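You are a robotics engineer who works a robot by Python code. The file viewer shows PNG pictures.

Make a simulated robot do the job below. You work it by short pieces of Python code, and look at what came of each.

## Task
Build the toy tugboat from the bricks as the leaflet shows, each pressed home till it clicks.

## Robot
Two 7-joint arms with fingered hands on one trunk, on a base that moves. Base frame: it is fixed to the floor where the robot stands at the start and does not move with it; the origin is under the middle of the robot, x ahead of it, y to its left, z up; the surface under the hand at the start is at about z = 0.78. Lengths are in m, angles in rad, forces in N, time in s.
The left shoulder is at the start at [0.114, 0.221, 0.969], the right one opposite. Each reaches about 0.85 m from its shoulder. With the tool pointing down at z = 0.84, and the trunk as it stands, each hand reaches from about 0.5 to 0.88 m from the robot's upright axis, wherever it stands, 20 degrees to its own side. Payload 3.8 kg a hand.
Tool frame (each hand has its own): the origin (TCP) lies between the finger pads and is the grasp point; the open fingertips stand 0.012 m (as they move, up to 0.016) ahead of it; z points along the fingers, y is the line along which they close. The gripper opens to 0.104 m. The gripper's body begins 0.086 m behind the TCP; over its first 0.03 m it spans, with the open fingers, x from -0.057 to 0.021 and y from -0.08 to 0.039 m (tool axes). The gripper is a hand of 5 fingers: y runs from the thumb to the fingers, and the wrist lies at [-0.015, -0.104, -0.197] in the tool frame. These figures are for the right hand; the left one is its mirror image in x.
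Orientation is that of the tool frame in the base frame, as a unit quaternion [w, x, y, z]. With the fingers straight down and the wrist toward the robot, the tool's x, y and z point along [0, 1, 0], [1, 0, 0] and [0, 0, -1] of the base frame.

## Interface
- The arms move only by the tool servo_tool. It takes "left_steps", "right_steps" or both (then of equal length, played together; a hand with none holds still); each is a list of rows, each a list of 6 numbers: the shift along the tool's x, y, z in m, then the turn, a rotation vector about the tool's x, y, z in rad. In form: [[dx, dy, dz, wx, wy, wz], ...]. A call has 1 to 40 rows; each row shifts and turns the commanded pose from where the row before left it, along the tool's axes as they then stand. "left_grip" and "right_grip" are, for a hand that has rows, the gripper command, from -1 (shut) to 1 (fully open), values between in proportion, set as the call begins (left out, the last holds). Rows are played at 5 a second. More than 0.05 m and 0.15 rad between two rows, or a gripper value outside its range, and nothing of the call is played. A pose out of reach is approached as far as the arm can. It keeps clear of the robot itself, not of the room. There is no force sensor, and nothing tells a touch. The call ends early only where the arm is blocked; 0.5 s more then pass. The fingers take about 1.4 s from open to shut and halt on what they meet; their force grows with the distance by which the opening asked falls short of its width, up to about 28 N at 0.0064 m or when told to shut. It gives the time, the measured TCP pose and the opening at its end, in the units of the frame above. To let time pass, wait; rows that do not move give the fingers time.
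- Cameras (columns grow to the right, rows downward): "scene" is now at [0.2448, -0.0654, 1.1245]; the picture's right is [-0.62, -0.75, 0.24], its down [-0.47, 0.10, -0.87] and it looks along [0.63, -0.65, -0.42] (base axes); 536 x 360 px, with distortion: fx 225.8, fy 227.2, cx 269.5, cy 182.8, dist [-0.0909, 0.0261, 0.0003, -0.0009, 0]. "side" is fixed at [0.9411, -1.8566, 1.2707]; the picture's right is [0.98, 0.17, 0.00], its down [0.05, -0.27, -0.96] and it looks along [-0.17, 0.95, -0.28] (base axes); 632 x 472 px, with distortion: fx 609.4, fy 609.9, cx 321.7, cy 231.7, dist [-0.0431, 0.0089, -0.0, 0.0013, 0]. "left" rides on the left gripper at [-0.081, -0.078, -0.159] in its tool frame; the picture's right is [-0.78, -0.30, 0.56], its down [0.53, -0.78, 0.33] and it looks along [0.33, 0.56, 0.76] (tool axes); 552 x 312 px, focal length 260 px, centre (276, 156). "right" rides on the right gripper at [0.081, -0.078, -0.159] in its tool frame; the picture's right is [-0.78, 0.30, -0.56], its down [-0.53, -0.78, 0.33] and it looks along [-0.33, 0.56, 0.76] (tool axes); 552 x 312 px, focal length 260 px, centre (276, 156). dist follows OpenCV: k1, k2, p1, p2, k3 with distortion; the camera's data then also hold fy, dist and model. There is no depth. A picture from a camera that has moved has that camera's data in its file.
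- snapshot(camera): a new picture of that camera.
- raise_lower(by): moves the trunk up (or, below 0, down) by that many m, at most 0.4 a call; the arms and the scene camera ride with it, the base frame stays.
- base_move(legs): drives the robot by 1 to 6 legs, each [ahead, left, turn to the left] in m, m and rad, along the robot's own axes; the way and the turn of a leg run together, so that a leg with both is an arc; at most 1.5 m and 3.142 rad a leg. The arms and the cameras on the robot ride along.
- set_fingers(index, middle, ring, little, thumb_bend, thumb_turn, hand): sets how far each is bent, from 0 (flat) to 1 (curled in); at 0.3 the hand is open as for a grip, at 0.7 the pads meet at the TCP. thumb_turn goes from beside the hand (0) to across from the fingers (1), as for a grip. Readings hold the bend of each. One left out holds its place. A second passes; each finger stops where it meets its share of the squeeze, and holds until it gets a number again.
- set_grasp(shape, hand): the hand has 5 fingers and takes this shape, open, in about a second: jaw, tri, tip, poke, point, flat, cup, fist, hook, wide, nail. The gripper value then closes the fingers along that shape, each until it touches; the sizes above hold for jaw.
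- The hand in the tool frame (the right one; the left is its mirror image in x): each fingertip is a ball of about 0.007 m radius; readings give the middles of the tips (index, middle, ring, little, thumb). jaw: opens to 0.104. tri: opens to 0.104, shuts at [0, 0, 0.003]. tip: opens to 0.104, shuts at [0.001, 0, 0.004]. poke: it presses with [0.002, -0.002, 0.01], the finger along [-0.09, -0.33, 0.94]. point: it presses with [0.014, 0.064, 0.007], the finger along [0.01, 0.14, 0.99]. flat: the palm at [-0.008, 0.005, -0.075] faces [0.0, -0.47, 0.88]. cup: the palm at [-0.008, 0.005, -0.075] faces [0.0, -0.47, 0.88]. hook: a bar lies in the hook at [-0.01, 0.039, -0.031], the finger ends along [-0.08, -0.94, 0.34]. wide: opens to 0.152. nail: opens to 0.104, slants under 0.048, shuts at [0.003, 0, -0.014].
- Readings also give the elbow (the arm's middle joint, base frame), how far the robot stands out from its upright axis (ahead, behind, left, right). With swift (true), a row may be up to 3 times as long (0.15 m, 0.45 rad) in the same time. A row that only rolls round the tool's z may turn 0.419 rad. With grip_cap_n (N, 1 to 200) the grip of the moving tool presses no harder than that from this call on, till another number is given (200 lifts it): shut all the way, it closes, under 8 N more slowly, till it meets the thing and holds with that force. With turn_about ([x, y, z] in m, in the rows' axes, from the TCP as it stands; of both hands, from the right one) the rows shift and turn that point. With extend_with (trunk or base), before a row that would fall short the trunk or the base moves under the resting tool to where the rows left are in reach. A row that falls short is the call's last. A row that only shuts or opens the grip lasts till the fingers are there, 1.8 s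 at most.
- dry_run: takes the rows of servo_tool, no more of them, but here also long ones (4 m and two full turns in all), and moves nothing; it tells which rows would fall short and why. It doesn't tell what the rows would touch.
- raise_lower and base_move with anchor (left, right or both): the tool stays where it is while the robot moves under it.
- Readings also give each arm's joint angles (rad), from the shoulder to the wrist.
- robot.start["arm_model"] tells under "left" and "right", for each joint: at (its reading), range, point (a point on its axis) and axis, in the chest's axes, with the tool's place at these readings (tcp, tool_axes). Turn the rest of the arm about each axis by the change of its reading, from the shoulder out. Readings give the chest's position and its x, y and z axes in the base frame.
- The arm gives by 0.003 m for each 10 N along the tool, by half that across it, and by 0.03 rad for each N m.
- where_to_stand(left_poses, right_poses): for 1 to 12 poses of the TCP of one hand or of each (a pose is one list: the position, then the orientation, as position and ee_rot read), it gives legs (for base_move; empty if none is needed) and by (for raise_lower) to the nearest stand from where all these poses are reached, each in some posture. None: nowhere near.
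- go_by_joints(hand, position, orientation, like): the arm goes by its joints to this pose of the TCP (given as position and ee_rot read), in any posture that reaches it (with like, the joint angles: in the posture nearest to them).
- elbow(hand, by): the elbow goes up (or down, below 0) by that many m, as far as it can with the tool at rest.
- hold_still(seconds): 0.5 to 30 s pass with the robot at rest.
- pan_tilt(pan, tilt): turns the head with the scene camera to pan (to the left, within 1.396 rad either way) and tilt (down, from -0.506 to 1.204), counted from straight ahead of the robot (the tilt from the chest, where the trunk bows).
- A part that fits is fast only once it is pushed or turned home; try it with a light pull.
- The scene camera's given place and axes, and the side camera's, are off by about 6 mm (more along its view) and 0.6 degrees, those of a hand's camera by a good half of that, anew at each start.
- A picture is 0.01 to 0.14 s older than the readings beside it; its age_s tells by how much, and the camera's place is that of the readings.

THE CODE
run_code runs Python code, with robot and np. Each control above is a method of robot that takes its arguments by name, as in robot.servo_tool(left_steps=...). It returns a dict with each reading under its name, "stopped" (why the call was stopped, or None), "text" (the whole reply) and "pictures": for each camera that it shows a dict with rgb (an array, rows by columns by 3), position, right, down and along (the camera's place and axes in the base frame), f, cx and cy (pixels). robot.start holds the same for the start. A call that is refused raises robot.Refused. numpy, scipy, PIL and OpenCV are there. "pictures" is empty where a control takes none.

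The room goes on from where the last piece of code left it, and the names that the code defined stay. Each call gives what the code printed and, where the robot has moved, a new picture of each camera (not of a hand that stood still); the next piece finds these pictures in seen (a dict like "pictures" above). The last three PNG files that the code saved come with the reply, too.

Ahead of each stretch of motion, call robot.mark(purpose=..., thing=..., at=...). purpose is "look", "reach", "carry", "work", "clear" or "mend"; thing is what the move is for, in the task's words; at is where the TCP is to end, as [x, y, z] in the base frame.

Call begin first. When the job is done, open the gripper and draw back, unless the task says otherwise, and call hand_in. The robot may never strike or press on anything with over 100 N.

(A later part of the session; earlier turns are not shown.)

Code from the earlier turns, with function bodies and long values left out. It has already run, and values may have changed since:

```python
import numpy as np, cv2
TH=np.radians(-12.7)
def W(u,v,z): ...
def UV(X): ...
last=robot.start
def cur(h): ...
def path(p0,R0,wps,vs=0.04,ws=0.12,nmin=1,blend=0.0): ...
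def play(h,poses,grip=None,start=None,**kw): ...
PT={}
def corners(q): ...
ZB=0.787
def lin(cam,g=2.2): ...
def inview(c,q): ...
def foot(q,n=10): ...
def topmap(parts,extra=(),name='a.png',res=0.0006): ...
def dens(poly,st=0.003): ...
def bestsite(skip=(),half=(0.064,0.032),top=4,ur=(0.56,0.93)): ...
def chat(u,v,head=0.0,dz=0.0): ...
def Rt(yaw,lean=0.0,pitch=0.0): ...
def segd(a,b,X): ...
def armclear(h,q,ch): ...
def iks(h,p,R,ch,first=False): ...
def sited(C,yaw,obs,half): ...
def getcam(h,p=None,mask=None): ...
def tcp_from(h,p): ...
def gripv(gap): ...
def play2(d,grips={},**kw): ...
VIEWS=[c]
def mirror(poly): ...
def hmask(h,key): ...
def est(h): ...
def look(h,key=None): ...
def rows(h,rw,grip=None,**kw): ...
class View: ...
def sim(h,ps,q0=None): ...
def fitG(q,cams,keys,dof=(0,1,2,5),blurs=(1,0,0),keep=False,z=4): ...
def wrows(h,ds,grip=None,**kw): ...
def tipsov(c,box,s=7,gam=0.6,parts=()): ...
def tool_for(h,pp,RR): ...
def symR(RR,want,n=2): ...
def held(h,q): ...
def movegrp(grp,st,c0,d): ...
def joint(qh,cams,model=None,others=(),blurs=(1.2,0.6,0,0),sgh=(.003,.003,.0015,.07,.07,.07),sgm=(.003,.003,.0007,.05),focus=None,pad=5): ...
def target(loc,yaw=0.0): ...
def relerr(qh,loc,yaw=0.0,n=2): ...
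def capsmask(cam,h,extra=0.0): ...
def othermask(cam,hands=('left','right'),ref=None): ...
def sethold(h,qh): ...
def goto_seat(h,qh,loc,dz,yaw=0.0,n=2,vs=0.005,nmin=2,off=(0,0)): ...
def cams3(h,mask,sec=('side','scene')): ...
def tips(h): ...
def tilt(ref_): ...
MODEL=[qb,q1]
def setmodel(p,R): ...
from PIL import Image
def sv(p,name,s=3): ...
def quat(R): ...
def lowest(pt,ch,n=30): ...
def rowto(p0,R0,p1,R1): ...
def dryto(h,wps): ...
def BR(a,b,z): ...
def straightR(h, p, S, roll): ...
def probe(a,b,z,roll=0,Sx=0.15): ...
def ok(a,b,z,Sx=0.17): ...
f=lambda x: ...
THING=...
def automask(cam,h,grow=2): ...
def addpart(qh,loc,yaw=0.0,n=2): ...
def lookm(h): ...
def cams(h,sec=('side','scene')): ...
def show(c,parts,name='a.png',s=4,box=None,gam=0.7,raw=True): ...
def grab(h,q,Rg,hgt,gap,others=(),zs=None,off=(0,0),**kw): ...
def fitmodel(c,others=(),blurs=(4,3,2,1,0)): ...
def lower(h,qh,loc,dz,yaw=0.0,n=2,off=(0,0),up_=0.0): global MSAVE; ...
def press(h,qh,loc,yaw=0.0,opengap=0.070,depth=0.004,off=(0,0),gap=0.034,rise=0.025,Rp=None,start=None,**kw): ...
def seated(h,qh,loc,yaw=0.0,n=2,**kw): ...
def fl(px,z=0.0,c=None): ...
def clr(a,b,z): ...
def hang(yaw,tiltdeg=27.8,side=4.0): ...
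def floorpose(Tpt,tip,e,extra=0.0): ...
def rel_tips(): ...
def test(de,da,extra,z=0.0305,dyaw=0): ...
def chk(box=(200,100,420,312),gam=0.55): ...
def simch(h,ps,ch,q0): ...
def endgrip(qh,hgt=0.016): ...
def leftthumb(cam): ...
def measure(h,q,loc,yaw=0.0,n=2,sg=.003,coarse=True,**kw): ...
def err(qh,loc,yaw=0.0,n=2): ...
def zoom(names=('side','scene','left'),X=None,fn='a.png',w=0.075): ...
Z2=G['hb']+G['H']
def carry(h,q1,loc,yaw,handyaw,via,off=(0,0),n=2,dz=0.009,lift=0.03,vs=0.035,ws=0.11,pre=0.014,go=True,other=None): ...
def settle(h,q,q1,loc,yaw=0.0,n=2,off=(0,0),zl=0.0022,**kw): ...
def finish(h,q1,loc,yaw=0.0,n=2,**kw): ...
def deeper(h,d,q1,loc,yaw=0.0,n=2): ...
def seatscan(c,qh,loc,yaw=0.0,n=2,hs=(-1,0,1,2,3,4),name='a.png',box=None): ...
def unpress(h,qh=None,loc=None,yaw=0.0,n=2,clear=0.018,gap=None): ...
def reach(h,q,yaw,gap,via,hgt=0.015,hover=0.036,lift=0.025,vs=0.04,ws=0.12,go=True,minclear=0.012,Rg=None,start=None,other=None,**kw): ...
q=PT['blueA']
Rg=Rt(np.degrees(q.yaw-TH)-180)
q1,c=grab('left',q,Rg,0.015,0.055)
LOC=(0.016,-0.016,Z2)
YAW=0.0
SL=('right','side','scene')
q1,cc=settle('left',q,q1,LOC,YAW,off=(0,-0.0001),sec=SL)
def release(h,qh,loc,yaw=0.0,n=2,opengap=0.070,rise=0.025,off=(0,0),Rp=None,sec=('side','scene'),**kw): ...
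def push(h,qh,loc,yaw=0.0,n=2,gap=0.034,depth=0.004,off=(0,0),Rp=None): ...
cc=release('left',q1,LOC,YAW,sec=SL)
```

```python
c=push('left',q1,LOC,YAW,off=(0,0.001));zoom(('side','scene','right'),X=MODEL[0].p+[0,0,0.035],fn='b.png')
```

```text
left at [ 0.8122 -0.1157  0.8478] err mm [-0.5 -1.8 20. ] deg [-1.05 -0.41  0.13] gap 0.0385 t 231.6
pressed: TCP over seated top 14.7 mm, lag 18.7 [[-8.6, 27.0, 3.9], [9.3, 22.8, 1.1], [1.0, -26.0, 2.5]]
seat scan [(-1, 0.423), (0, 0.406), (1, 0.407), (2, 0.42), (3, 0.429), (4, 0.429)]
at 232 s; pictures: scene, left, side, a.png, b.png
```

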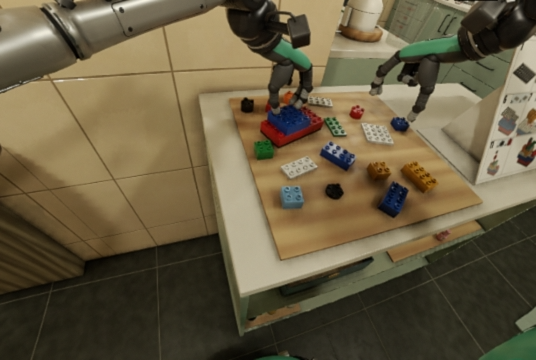

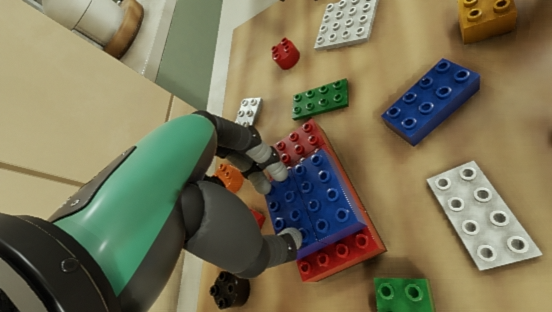

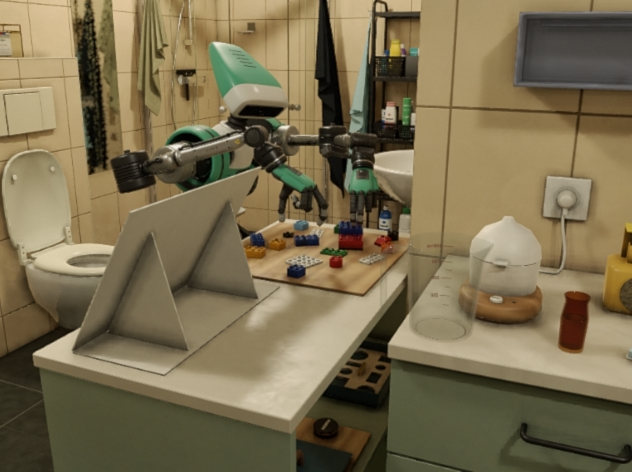

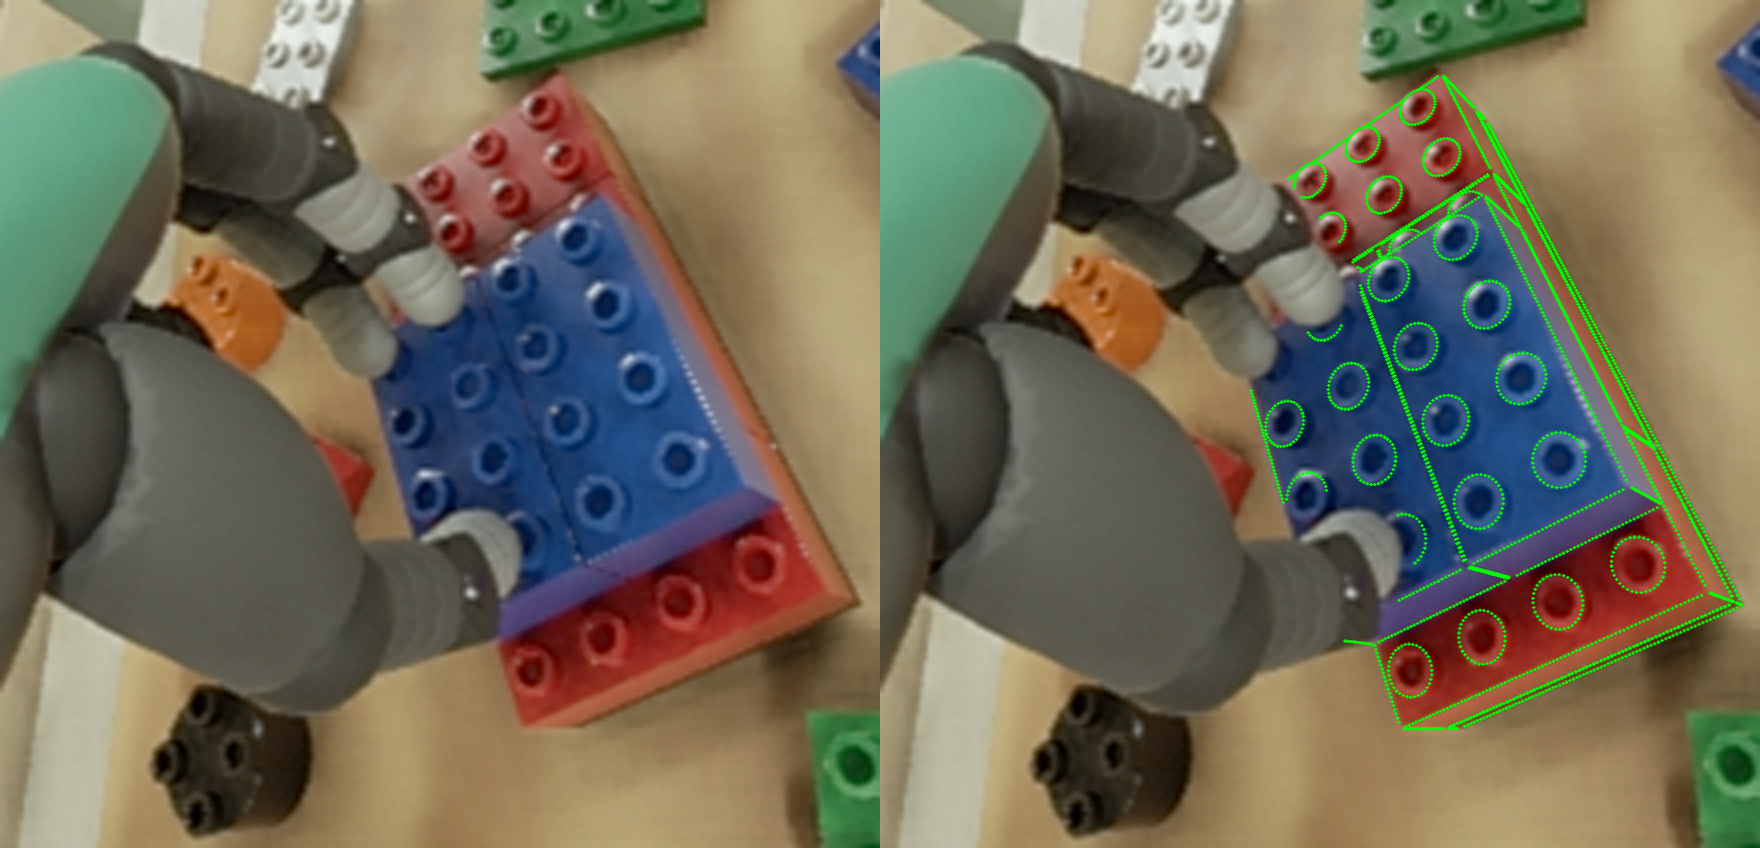

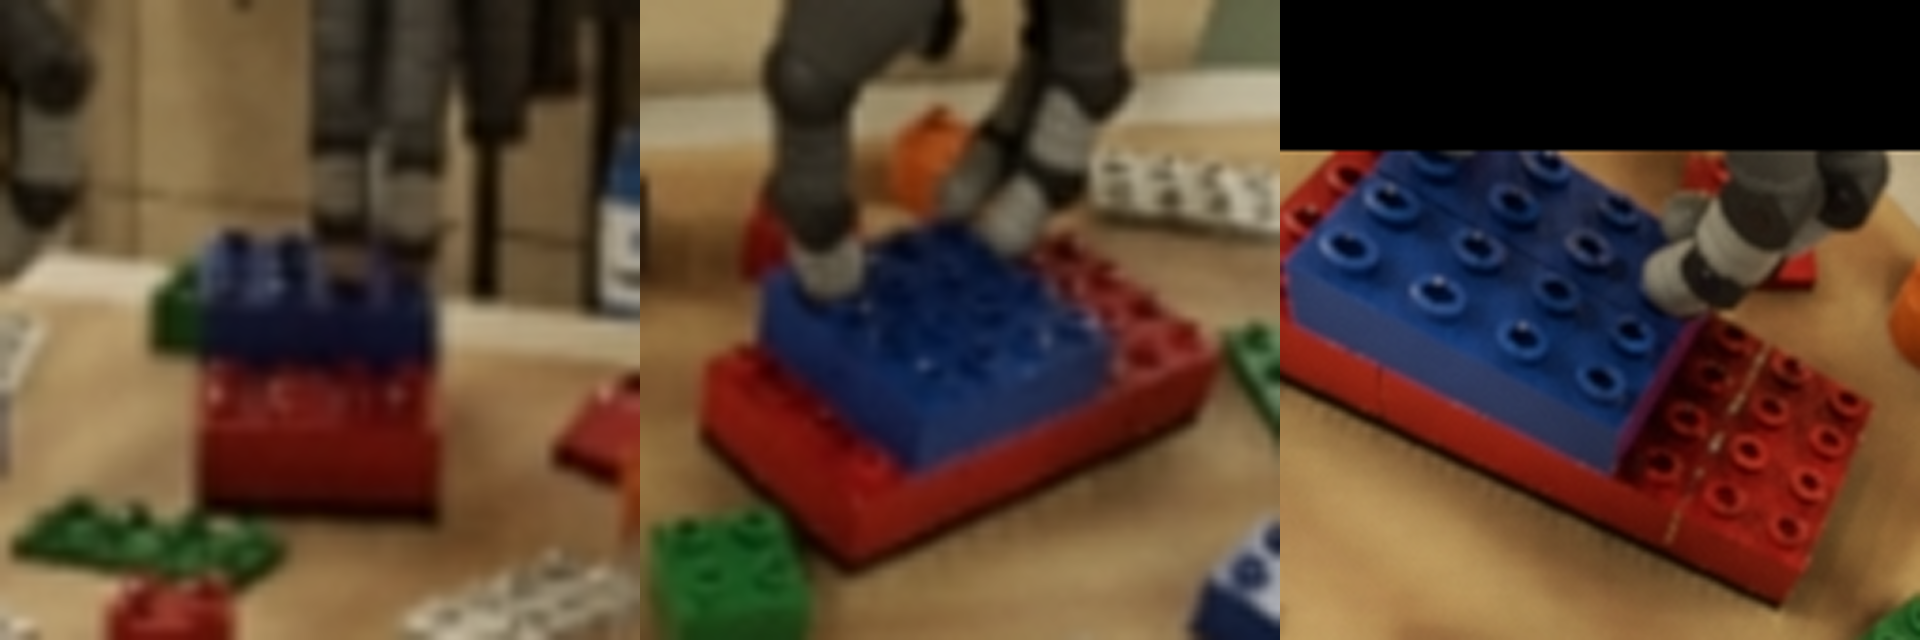

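```python
c=unpress('left',q1,LOC,YAW);addpart(q1,LOC,YAW)
for v in VIEWS:
    if v.get('h')=='right' and 56<v.get('clock',0)<76: p,R=tcp_from('right',v['nom']);print(v['clock'],UV(p).round(4),np.round(v['tips'][[0,1,4]][:,1:]*1e3,1).tolist())
```

```text
left at [ 0.8117 -0.1147  0.8676] err mm [-1.  -0.8  3.1] deg [0.2  0.2  0.02] gap 0.0383 t 232.9
[[-9.0, 25.8, 3.8], [8.7, 26.4, 4.3], [0.4, -27.0, 3.2]]
base uv [ 0.8033 -0.1334  0.787 ] yaw 110.06 | moved mm [-0.89  0.67  0.  ] deg [ 0.   0.  -0.1] | sd [0.02 0.02 0.03] cost [0.46]
seat scan [(-1, 0.457), (0, 0.435), (1, 0.442), (2, 0.467), (3, 0.485), (4, 0.488)]
56.5 [ 0.8606 -0.5157  0.8122] [[14.4, 4.3], [13.9, 4.6], [-20.4, 2.6]]
57.8 [ 0.8591 -0.5181  0.8137] [[14.1, 4.9], [14.9, 4.9], [-19.8, 4.4]]
59.8 [ 0.8591 -0.5181  0.8137] [[20.7, 3.7], [21.1, 4.5], [-21.4, 2.7]]
60.9 [ 0.8581 -0.5157  0.811 ] [[20.7, 3.7], [21.1, 4.5], [-23.0, 3.3]]
62.0 [ 0.858  -0.5153  0.8035] [[20.7, 3.7], [21.1, 4.5], [-23.0, 3.3]]
65.2 [ 0.8582 -0.5154  0.8021] [[20.1, 3.9], [20.2, 3.9], [-19.6, 3.4]]
71.6 [ 0.8597 -0.5135  0.8195] [[1.0, 3.2], [-0.6, 2.9], [1.1, -0.7]]
72.3 [ 0.8592 -0.5128  0.8167] [[1.0, 3.2], [0.4, 1.8], [1.1, -0.7]]
72.8 [ 0.859  -0.5123  0.8164] [[1.0, 3.2], [0.4, 1.8], [1.1, -0.7]]
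at 233 s; pictures: scene, left, side, a.png, b.png
```

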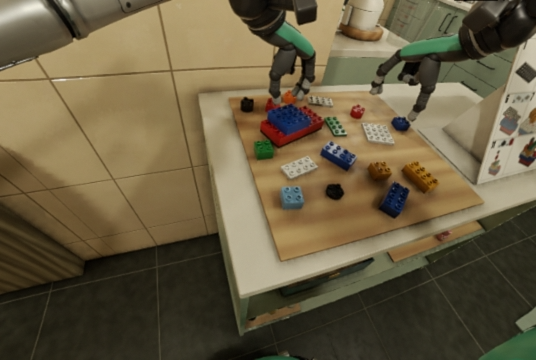

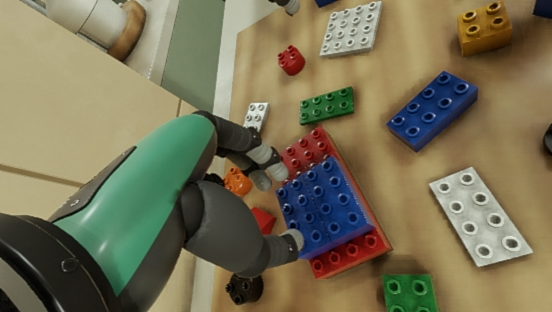

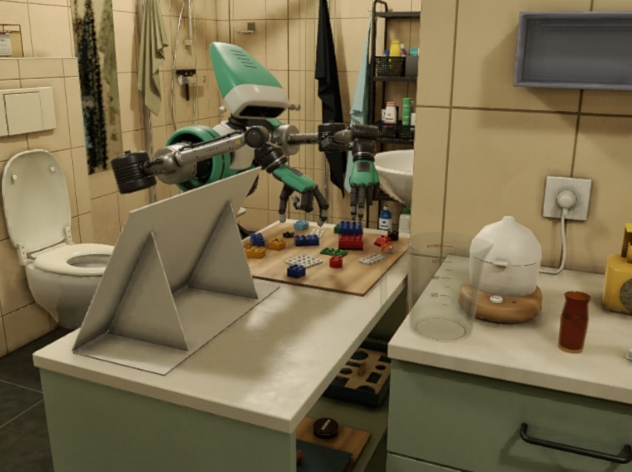

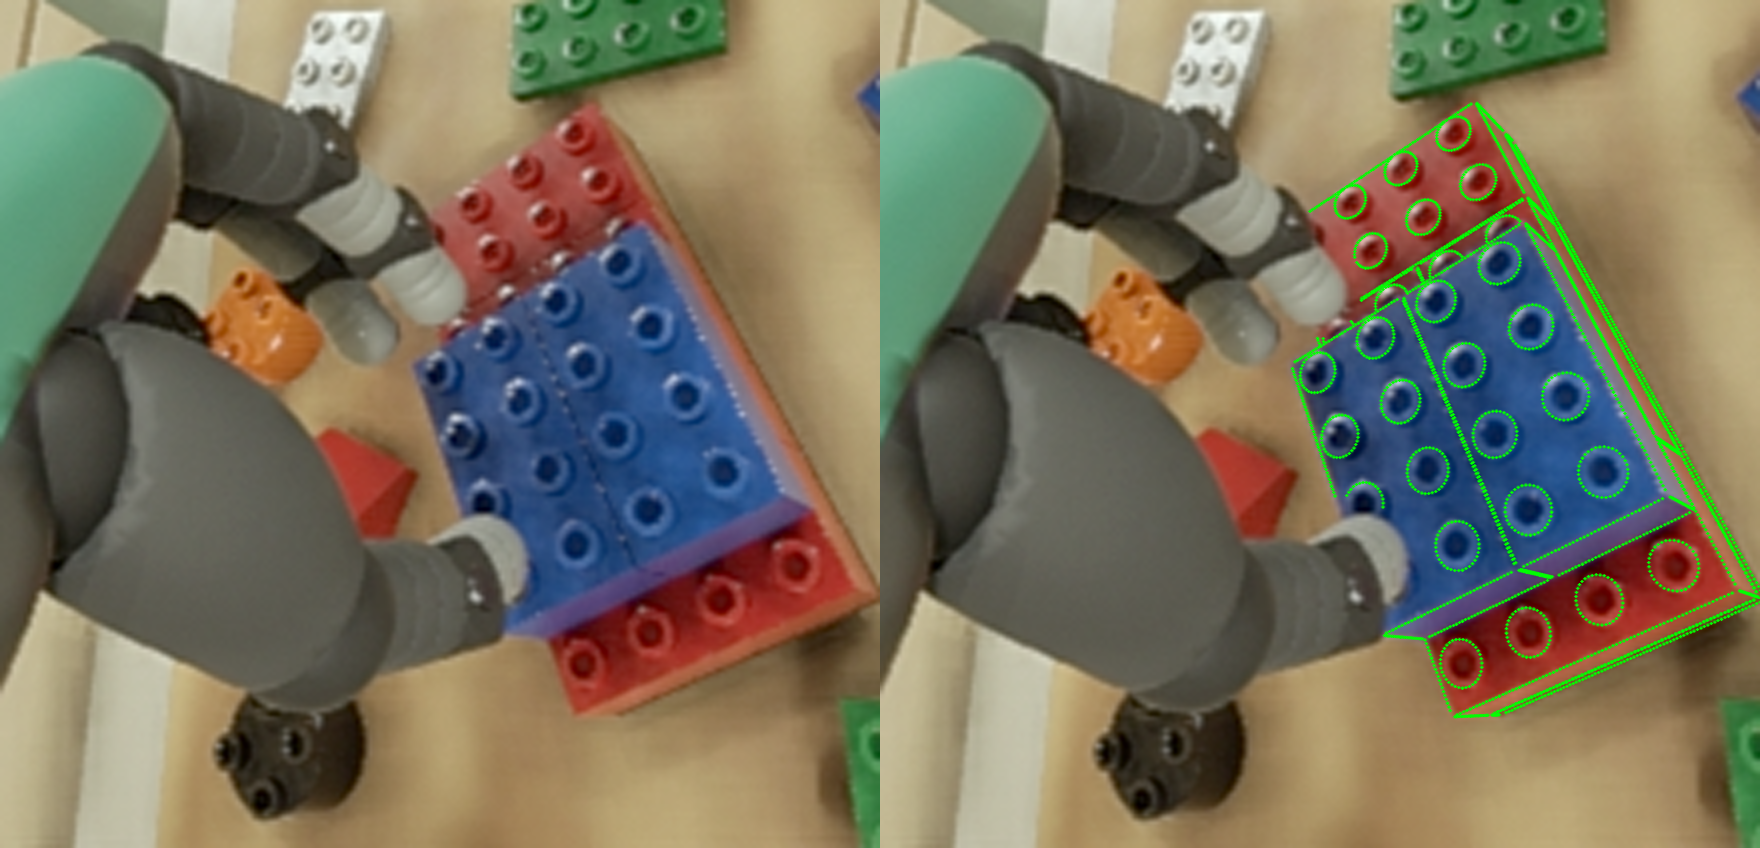

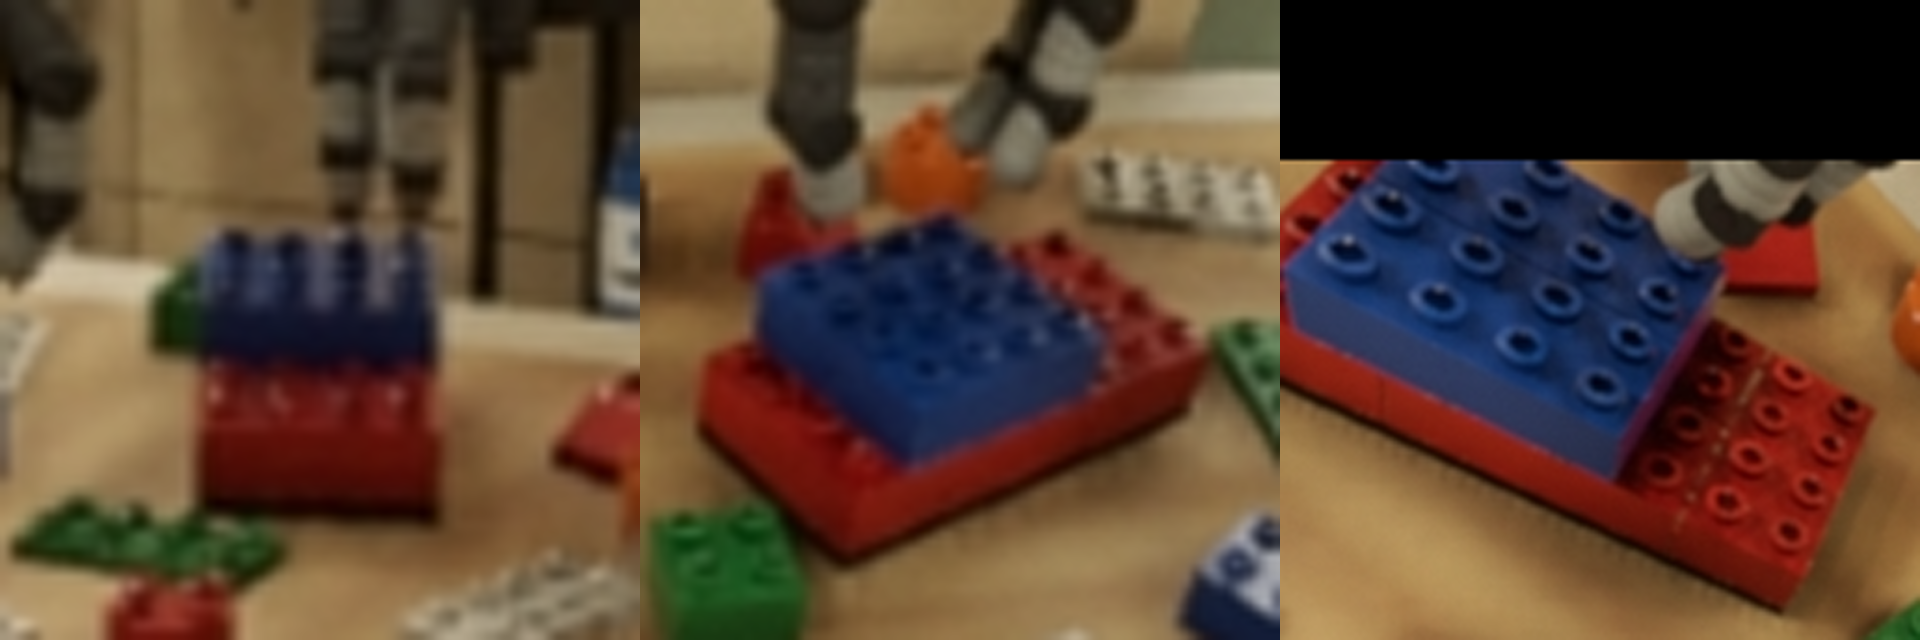

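```python
LW=(W(0.69,0.09,0.905),Rt(-55,0,-10))
sl=cur('left');psl=path(*sl,[(sl[0]+W(-0.01,0.03,0.025),sl[1]),LW])
q=PT['blueD'];yw=np.degrees(q.yaw-TH)
c=reach('right',q,yw,0.078,[],lift=0,vs=0.02,ws=0.07,other=('left',psl,0.078))
```

```text
rows 9 ikerr 0.0002 clear [0.119 0.142] elbow [ 0.332 -0.419  0.97 ] minz 0.97 [ 0.13  1.54  0.32  2.16  1.6  -1.01 -0.01]
other clear [0.363 0.331] [0.52  0.517 1.021] [ 2.14  0.87 -1.44  2.16  1.51 -0.97  0.45]
right [ 0.7022 -0.1954  0.8401] t 235.1 elbow [ 0.337  -0.4228  0.9888] tri [0.4, 0.4, 0.95, 0.96, 0.4, 0.99]
blueD uv [ 0.6987 -0.1971  0.787 ] yaw 33.68 | moved mm [-1.5  -2.21  0.  ] deg [0.   0.   0.01] | sd [0.02 0.02 0.04] cost [0.32]
at 235 s; pictures: scene, right, left, side, a.png
```

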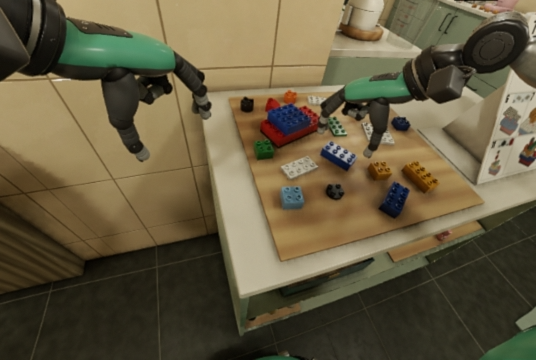

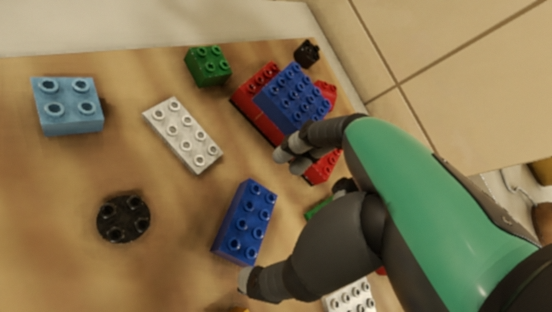

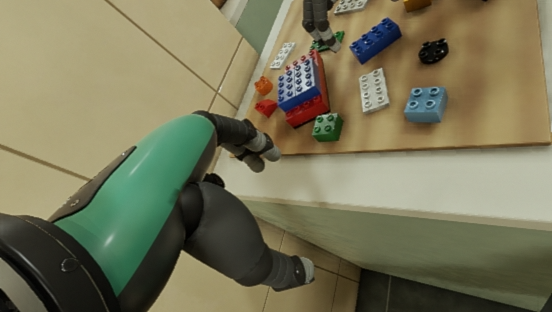

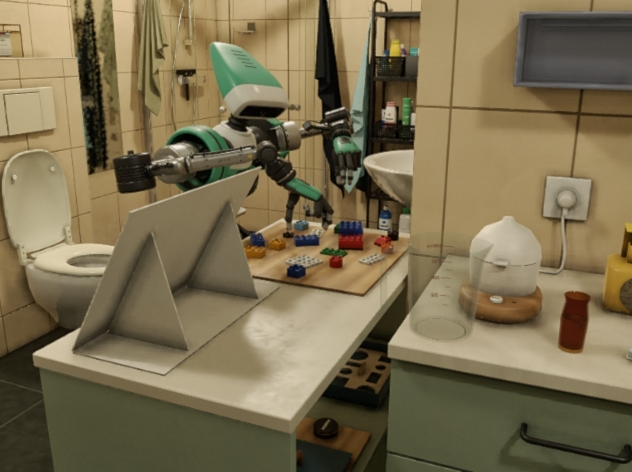

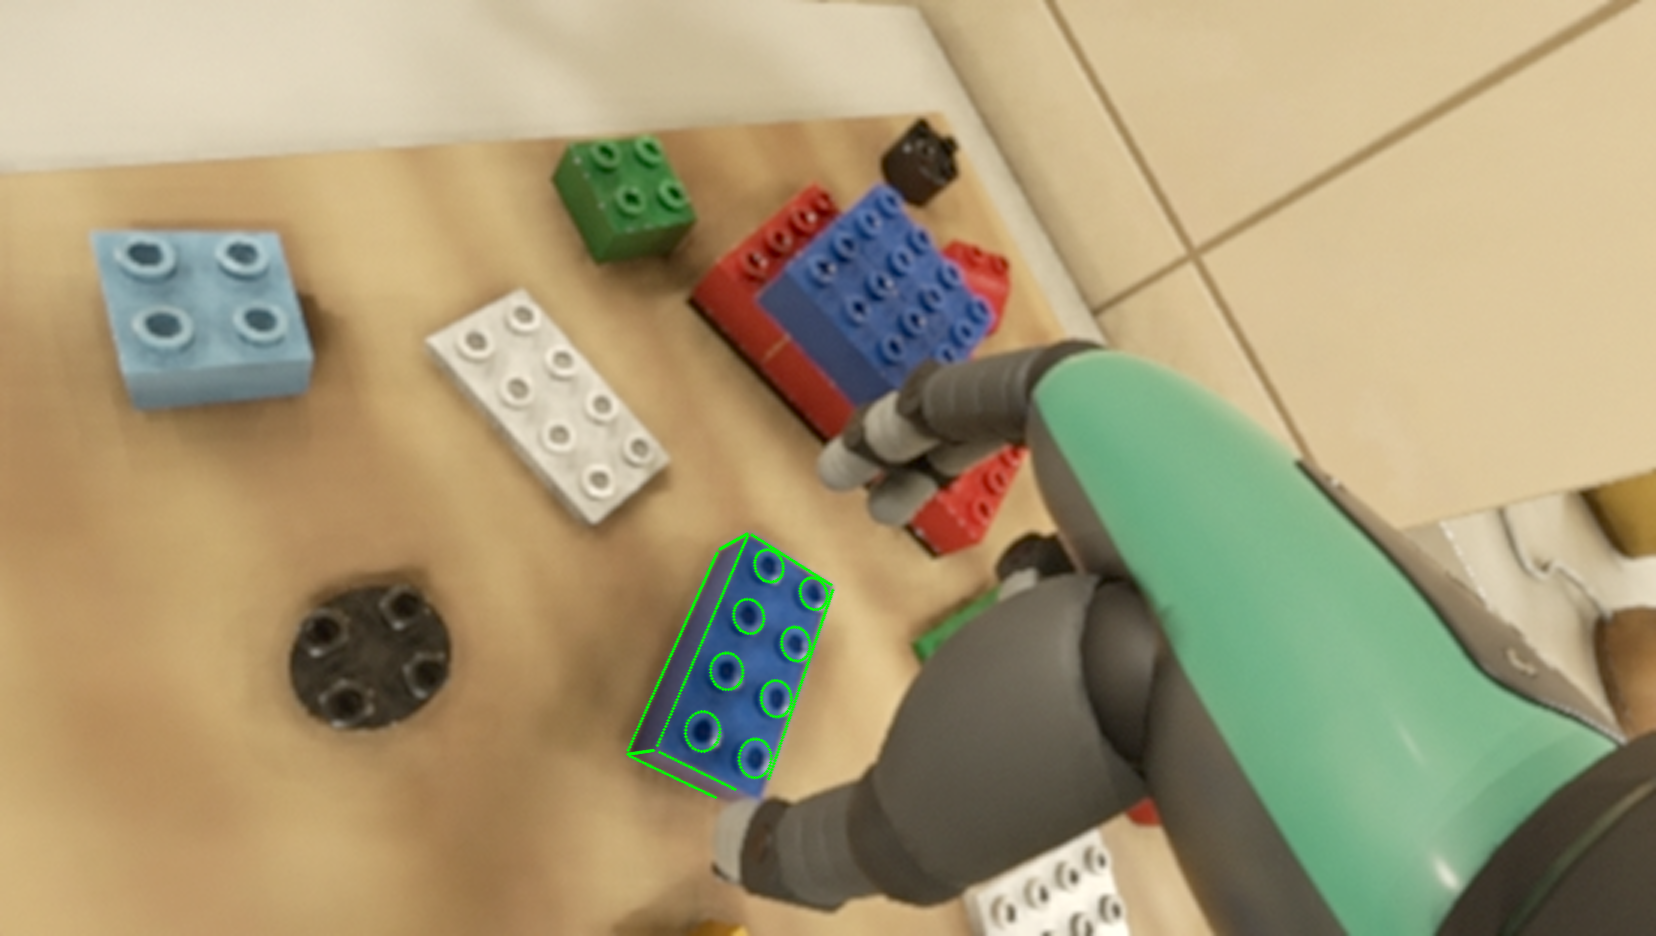

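```python
SR=('left','side','scene')
Rg=Rt(np.degrees(q.yaw-TH))
q1,c=grab('right',q,Rg,0.0155,0.055)
LOC=(-0.032,0,Z2);YAW=np.pi/2
carry('right',q1,LOC,YAW,20,[(W(0.765,-0.20,0.856),Rt(25))],lift=0.03,off=(-0.003,0),pre=0.012,dz=0.011,vs=0.025)
q1,cc=measure('right',q,LOC,YAW,sec=SR);show(cc[0],MODEL+[q1],'b.png')
q1,cc=settle('right',q,q1,LOC,YAW,off=(-0.0001,0),sec=SR)
```

```text
right at [ 0.7018 -0.1963  0.8044] err mm [3.1 0.8 1.9] deg [ 0.02 -0.26 -0.04] gap 0.0787 t 236.5
blueD uv [ 0.7002 -0.1982  0.787 ] yaw 33.60 | moved mm [ 1.45 -1.09  0.  ] deg [ 0.    0.   -0.08] | sd [0.02 0.02 0.05] cost [0.34]
in tool [-0.9 -0.2 16.4] elbow [ 0.332  -0.4178  0.968 ]
right at [ 0.702  -0.1966  0.8051] gap 0.0534 t 237.6
[[8.7, 34.7, 3.6], [-7.5, 35.8, 3.7], [-0.3, -32.6, 2.9]]
blueD uv [ 0.7018 -0.1971  0.787 ] yaw 34.35 | moved mm [1.57 1.12 0.  ] deg [-0.53 -0.59  0.75] | sd [0.05 0.04 0.11 0.12 0.07] cost [0.23]
held [ 0.1  0.2 16.7]
rows 11 ikerr 0.0001 clear [0.187 0.19 ] elbow [ 0.433 -0.348  1.121] minz 0.975 [-0.21  2.24  0.49  1.81  1.92 -0.64  0.27]
right [ 0.8132 -0.1652  0.8414] t 240.3 [[8.7, 34.7, 3.6], [-9.7, 34.4, 3.8], [-0.4, -34.1, 4.0]] elbow [ 0.4319 -0.3509  1.1147]
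model [ 0.8014 -0.136   0.7888] 109.7 moved [-1.05 -0.36  1.82] 0.13 | held moved [-1.12  0.14  0.32] [ 1.04  0.84 -0.82] sd [0.06 0.06 0.09] [0.13 0.13 0.09] cams [ 7.2  0.4 -0.3 -0.2 -1.6  3.8] [0.3, 0.61, 0.46, 0.33]
blueD vs seat (model axes) mm [ 0.29 -0.19  8.89] deg [ 0.41 -1.78 -0.14]
held [ 0.8 -0.9 16.4]
right at [ 0.8138 -0.1651  0.8343] err mm [0.6 1.4 1.3] deg [ 0.09 -0.26 -0.05] gap 0.0546 t 241.3
[[8.7, 34.7, 3.6], [-9.7, 34.4, 3.8], [-0.4, -34.1, 4.0]]
model [ 0.8015 -0.1358  0.7882] 109.74 moved [ 0.09  0.17 -0.59] 0.04 | held moved [-0.21  0.31  0.33] [ 0.87  0.27 -0.04] sd [0.06 0.07 0.09] [0.17 0.13 0.09] cams [ 5.7  1.  -0.6 -0.1 -2.6  3.1] [0.32, 0.7, 0.44, 0.31]
blueD vs seat (model axes) mm [ 0.1  -0.5   4.05] deg [-0.11 -0.77 -0.17]
held [ 1.3 -1.  16. ]
at 241 s; pictures: scene, right, side, b.png, a.png
```

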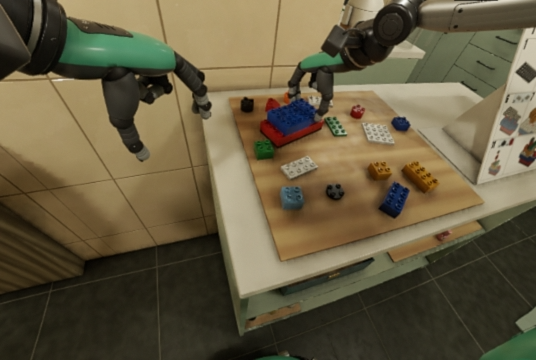

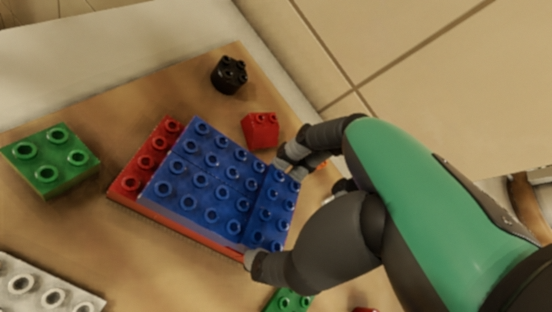

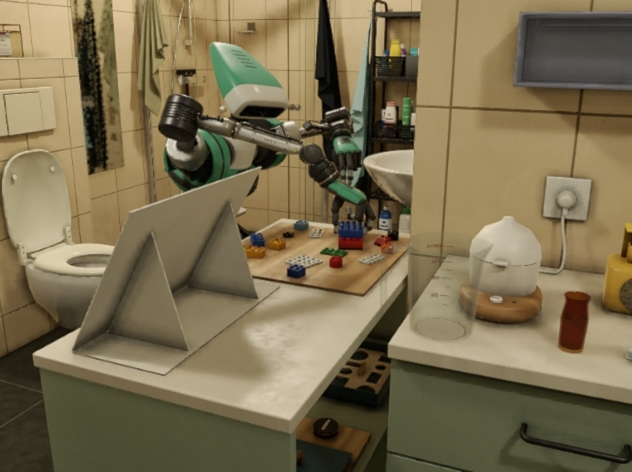

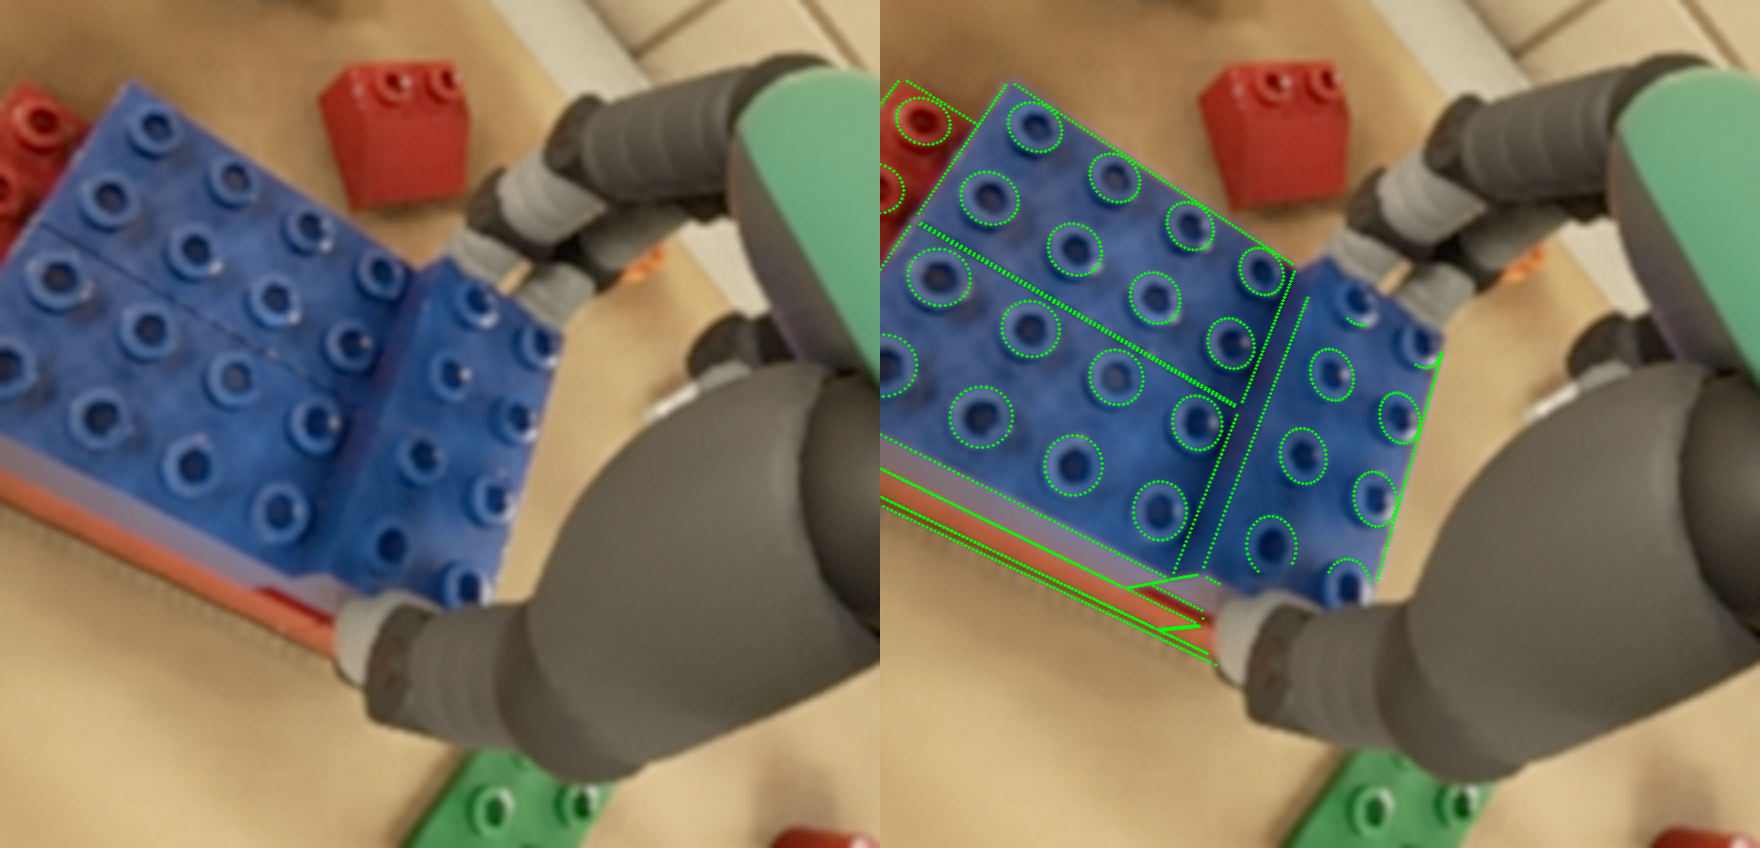

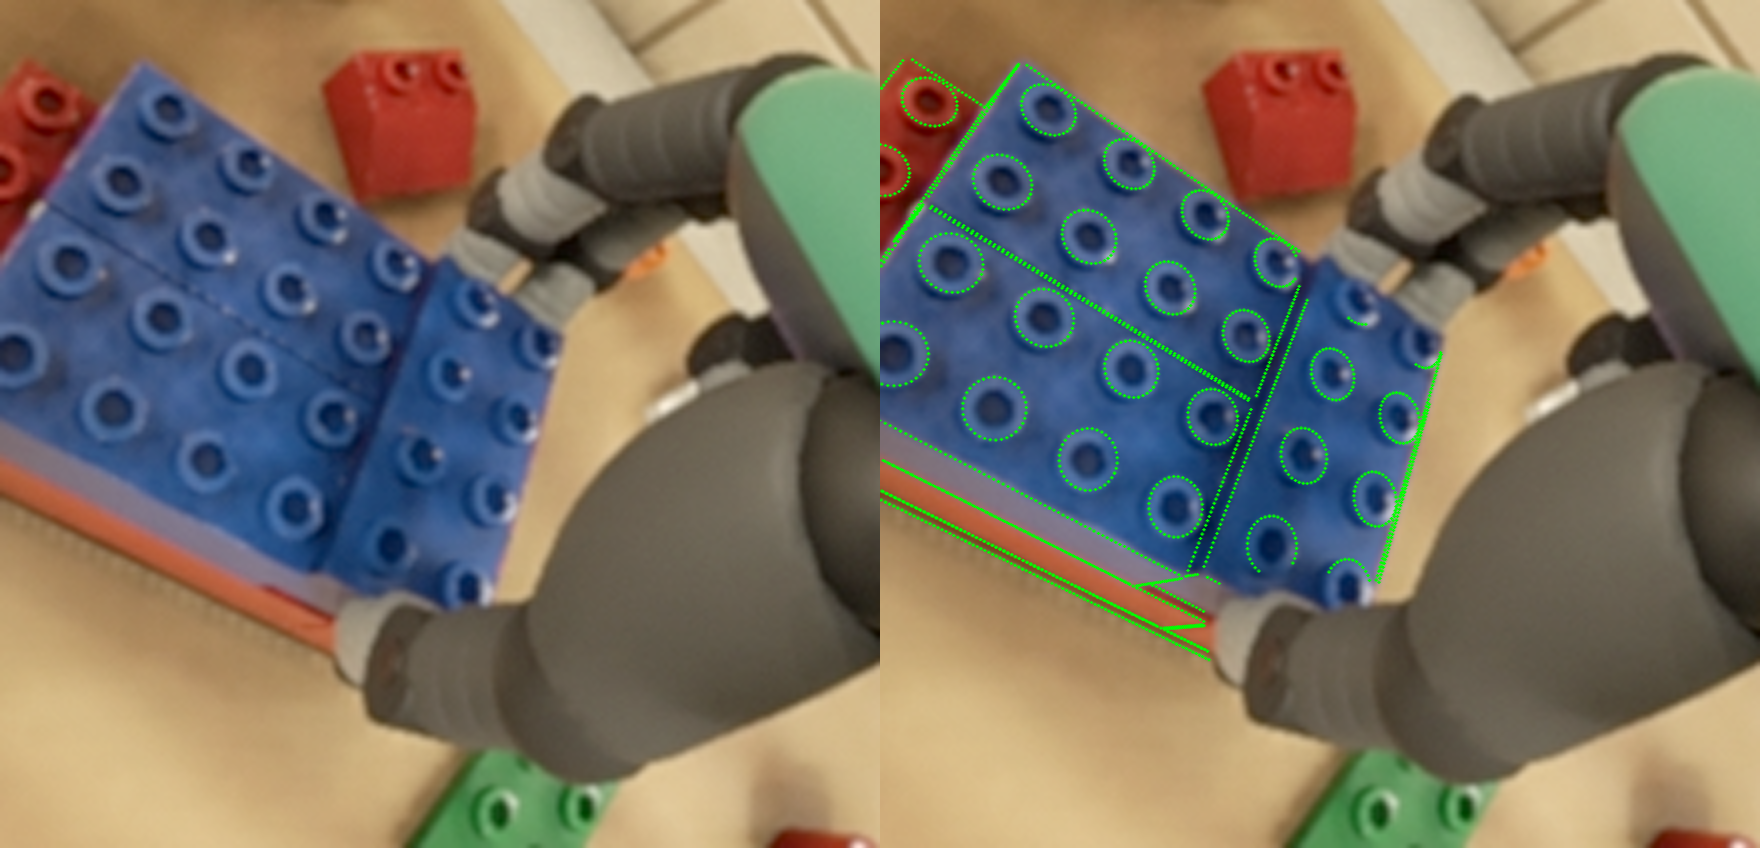

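```python
import inspect
c=lookm('right');show(c,MODEL+[q1],'a.png')
zoom(names=('side','scene','left'),fn='b.png')
Image.fromarray(np.hstack([cv2.resize(look('scene')['raw'],(1072,720)),cv2.resize(look('side')['raw'],(900,720))])).save('c.png')
print(tips('right'),last['right_finger_gap'],last['right_bend']);relerr(q1,LOC,YAW)
```

```text
[[8.7, 34.7, 3.6], [-9.7, 34.4, 3.8], [-0.4, -34.1, 4.0]] 0.0546 [0.48, 0.49, 0.96, 0.97, 0.51, 1.0]
blueD vs seat (model axes) mm [ 0.1  -0.5   4.05] deg [-0.11 -0.77 -0.17]
at 241 s; pictures: a.png, b.png, c.png
```

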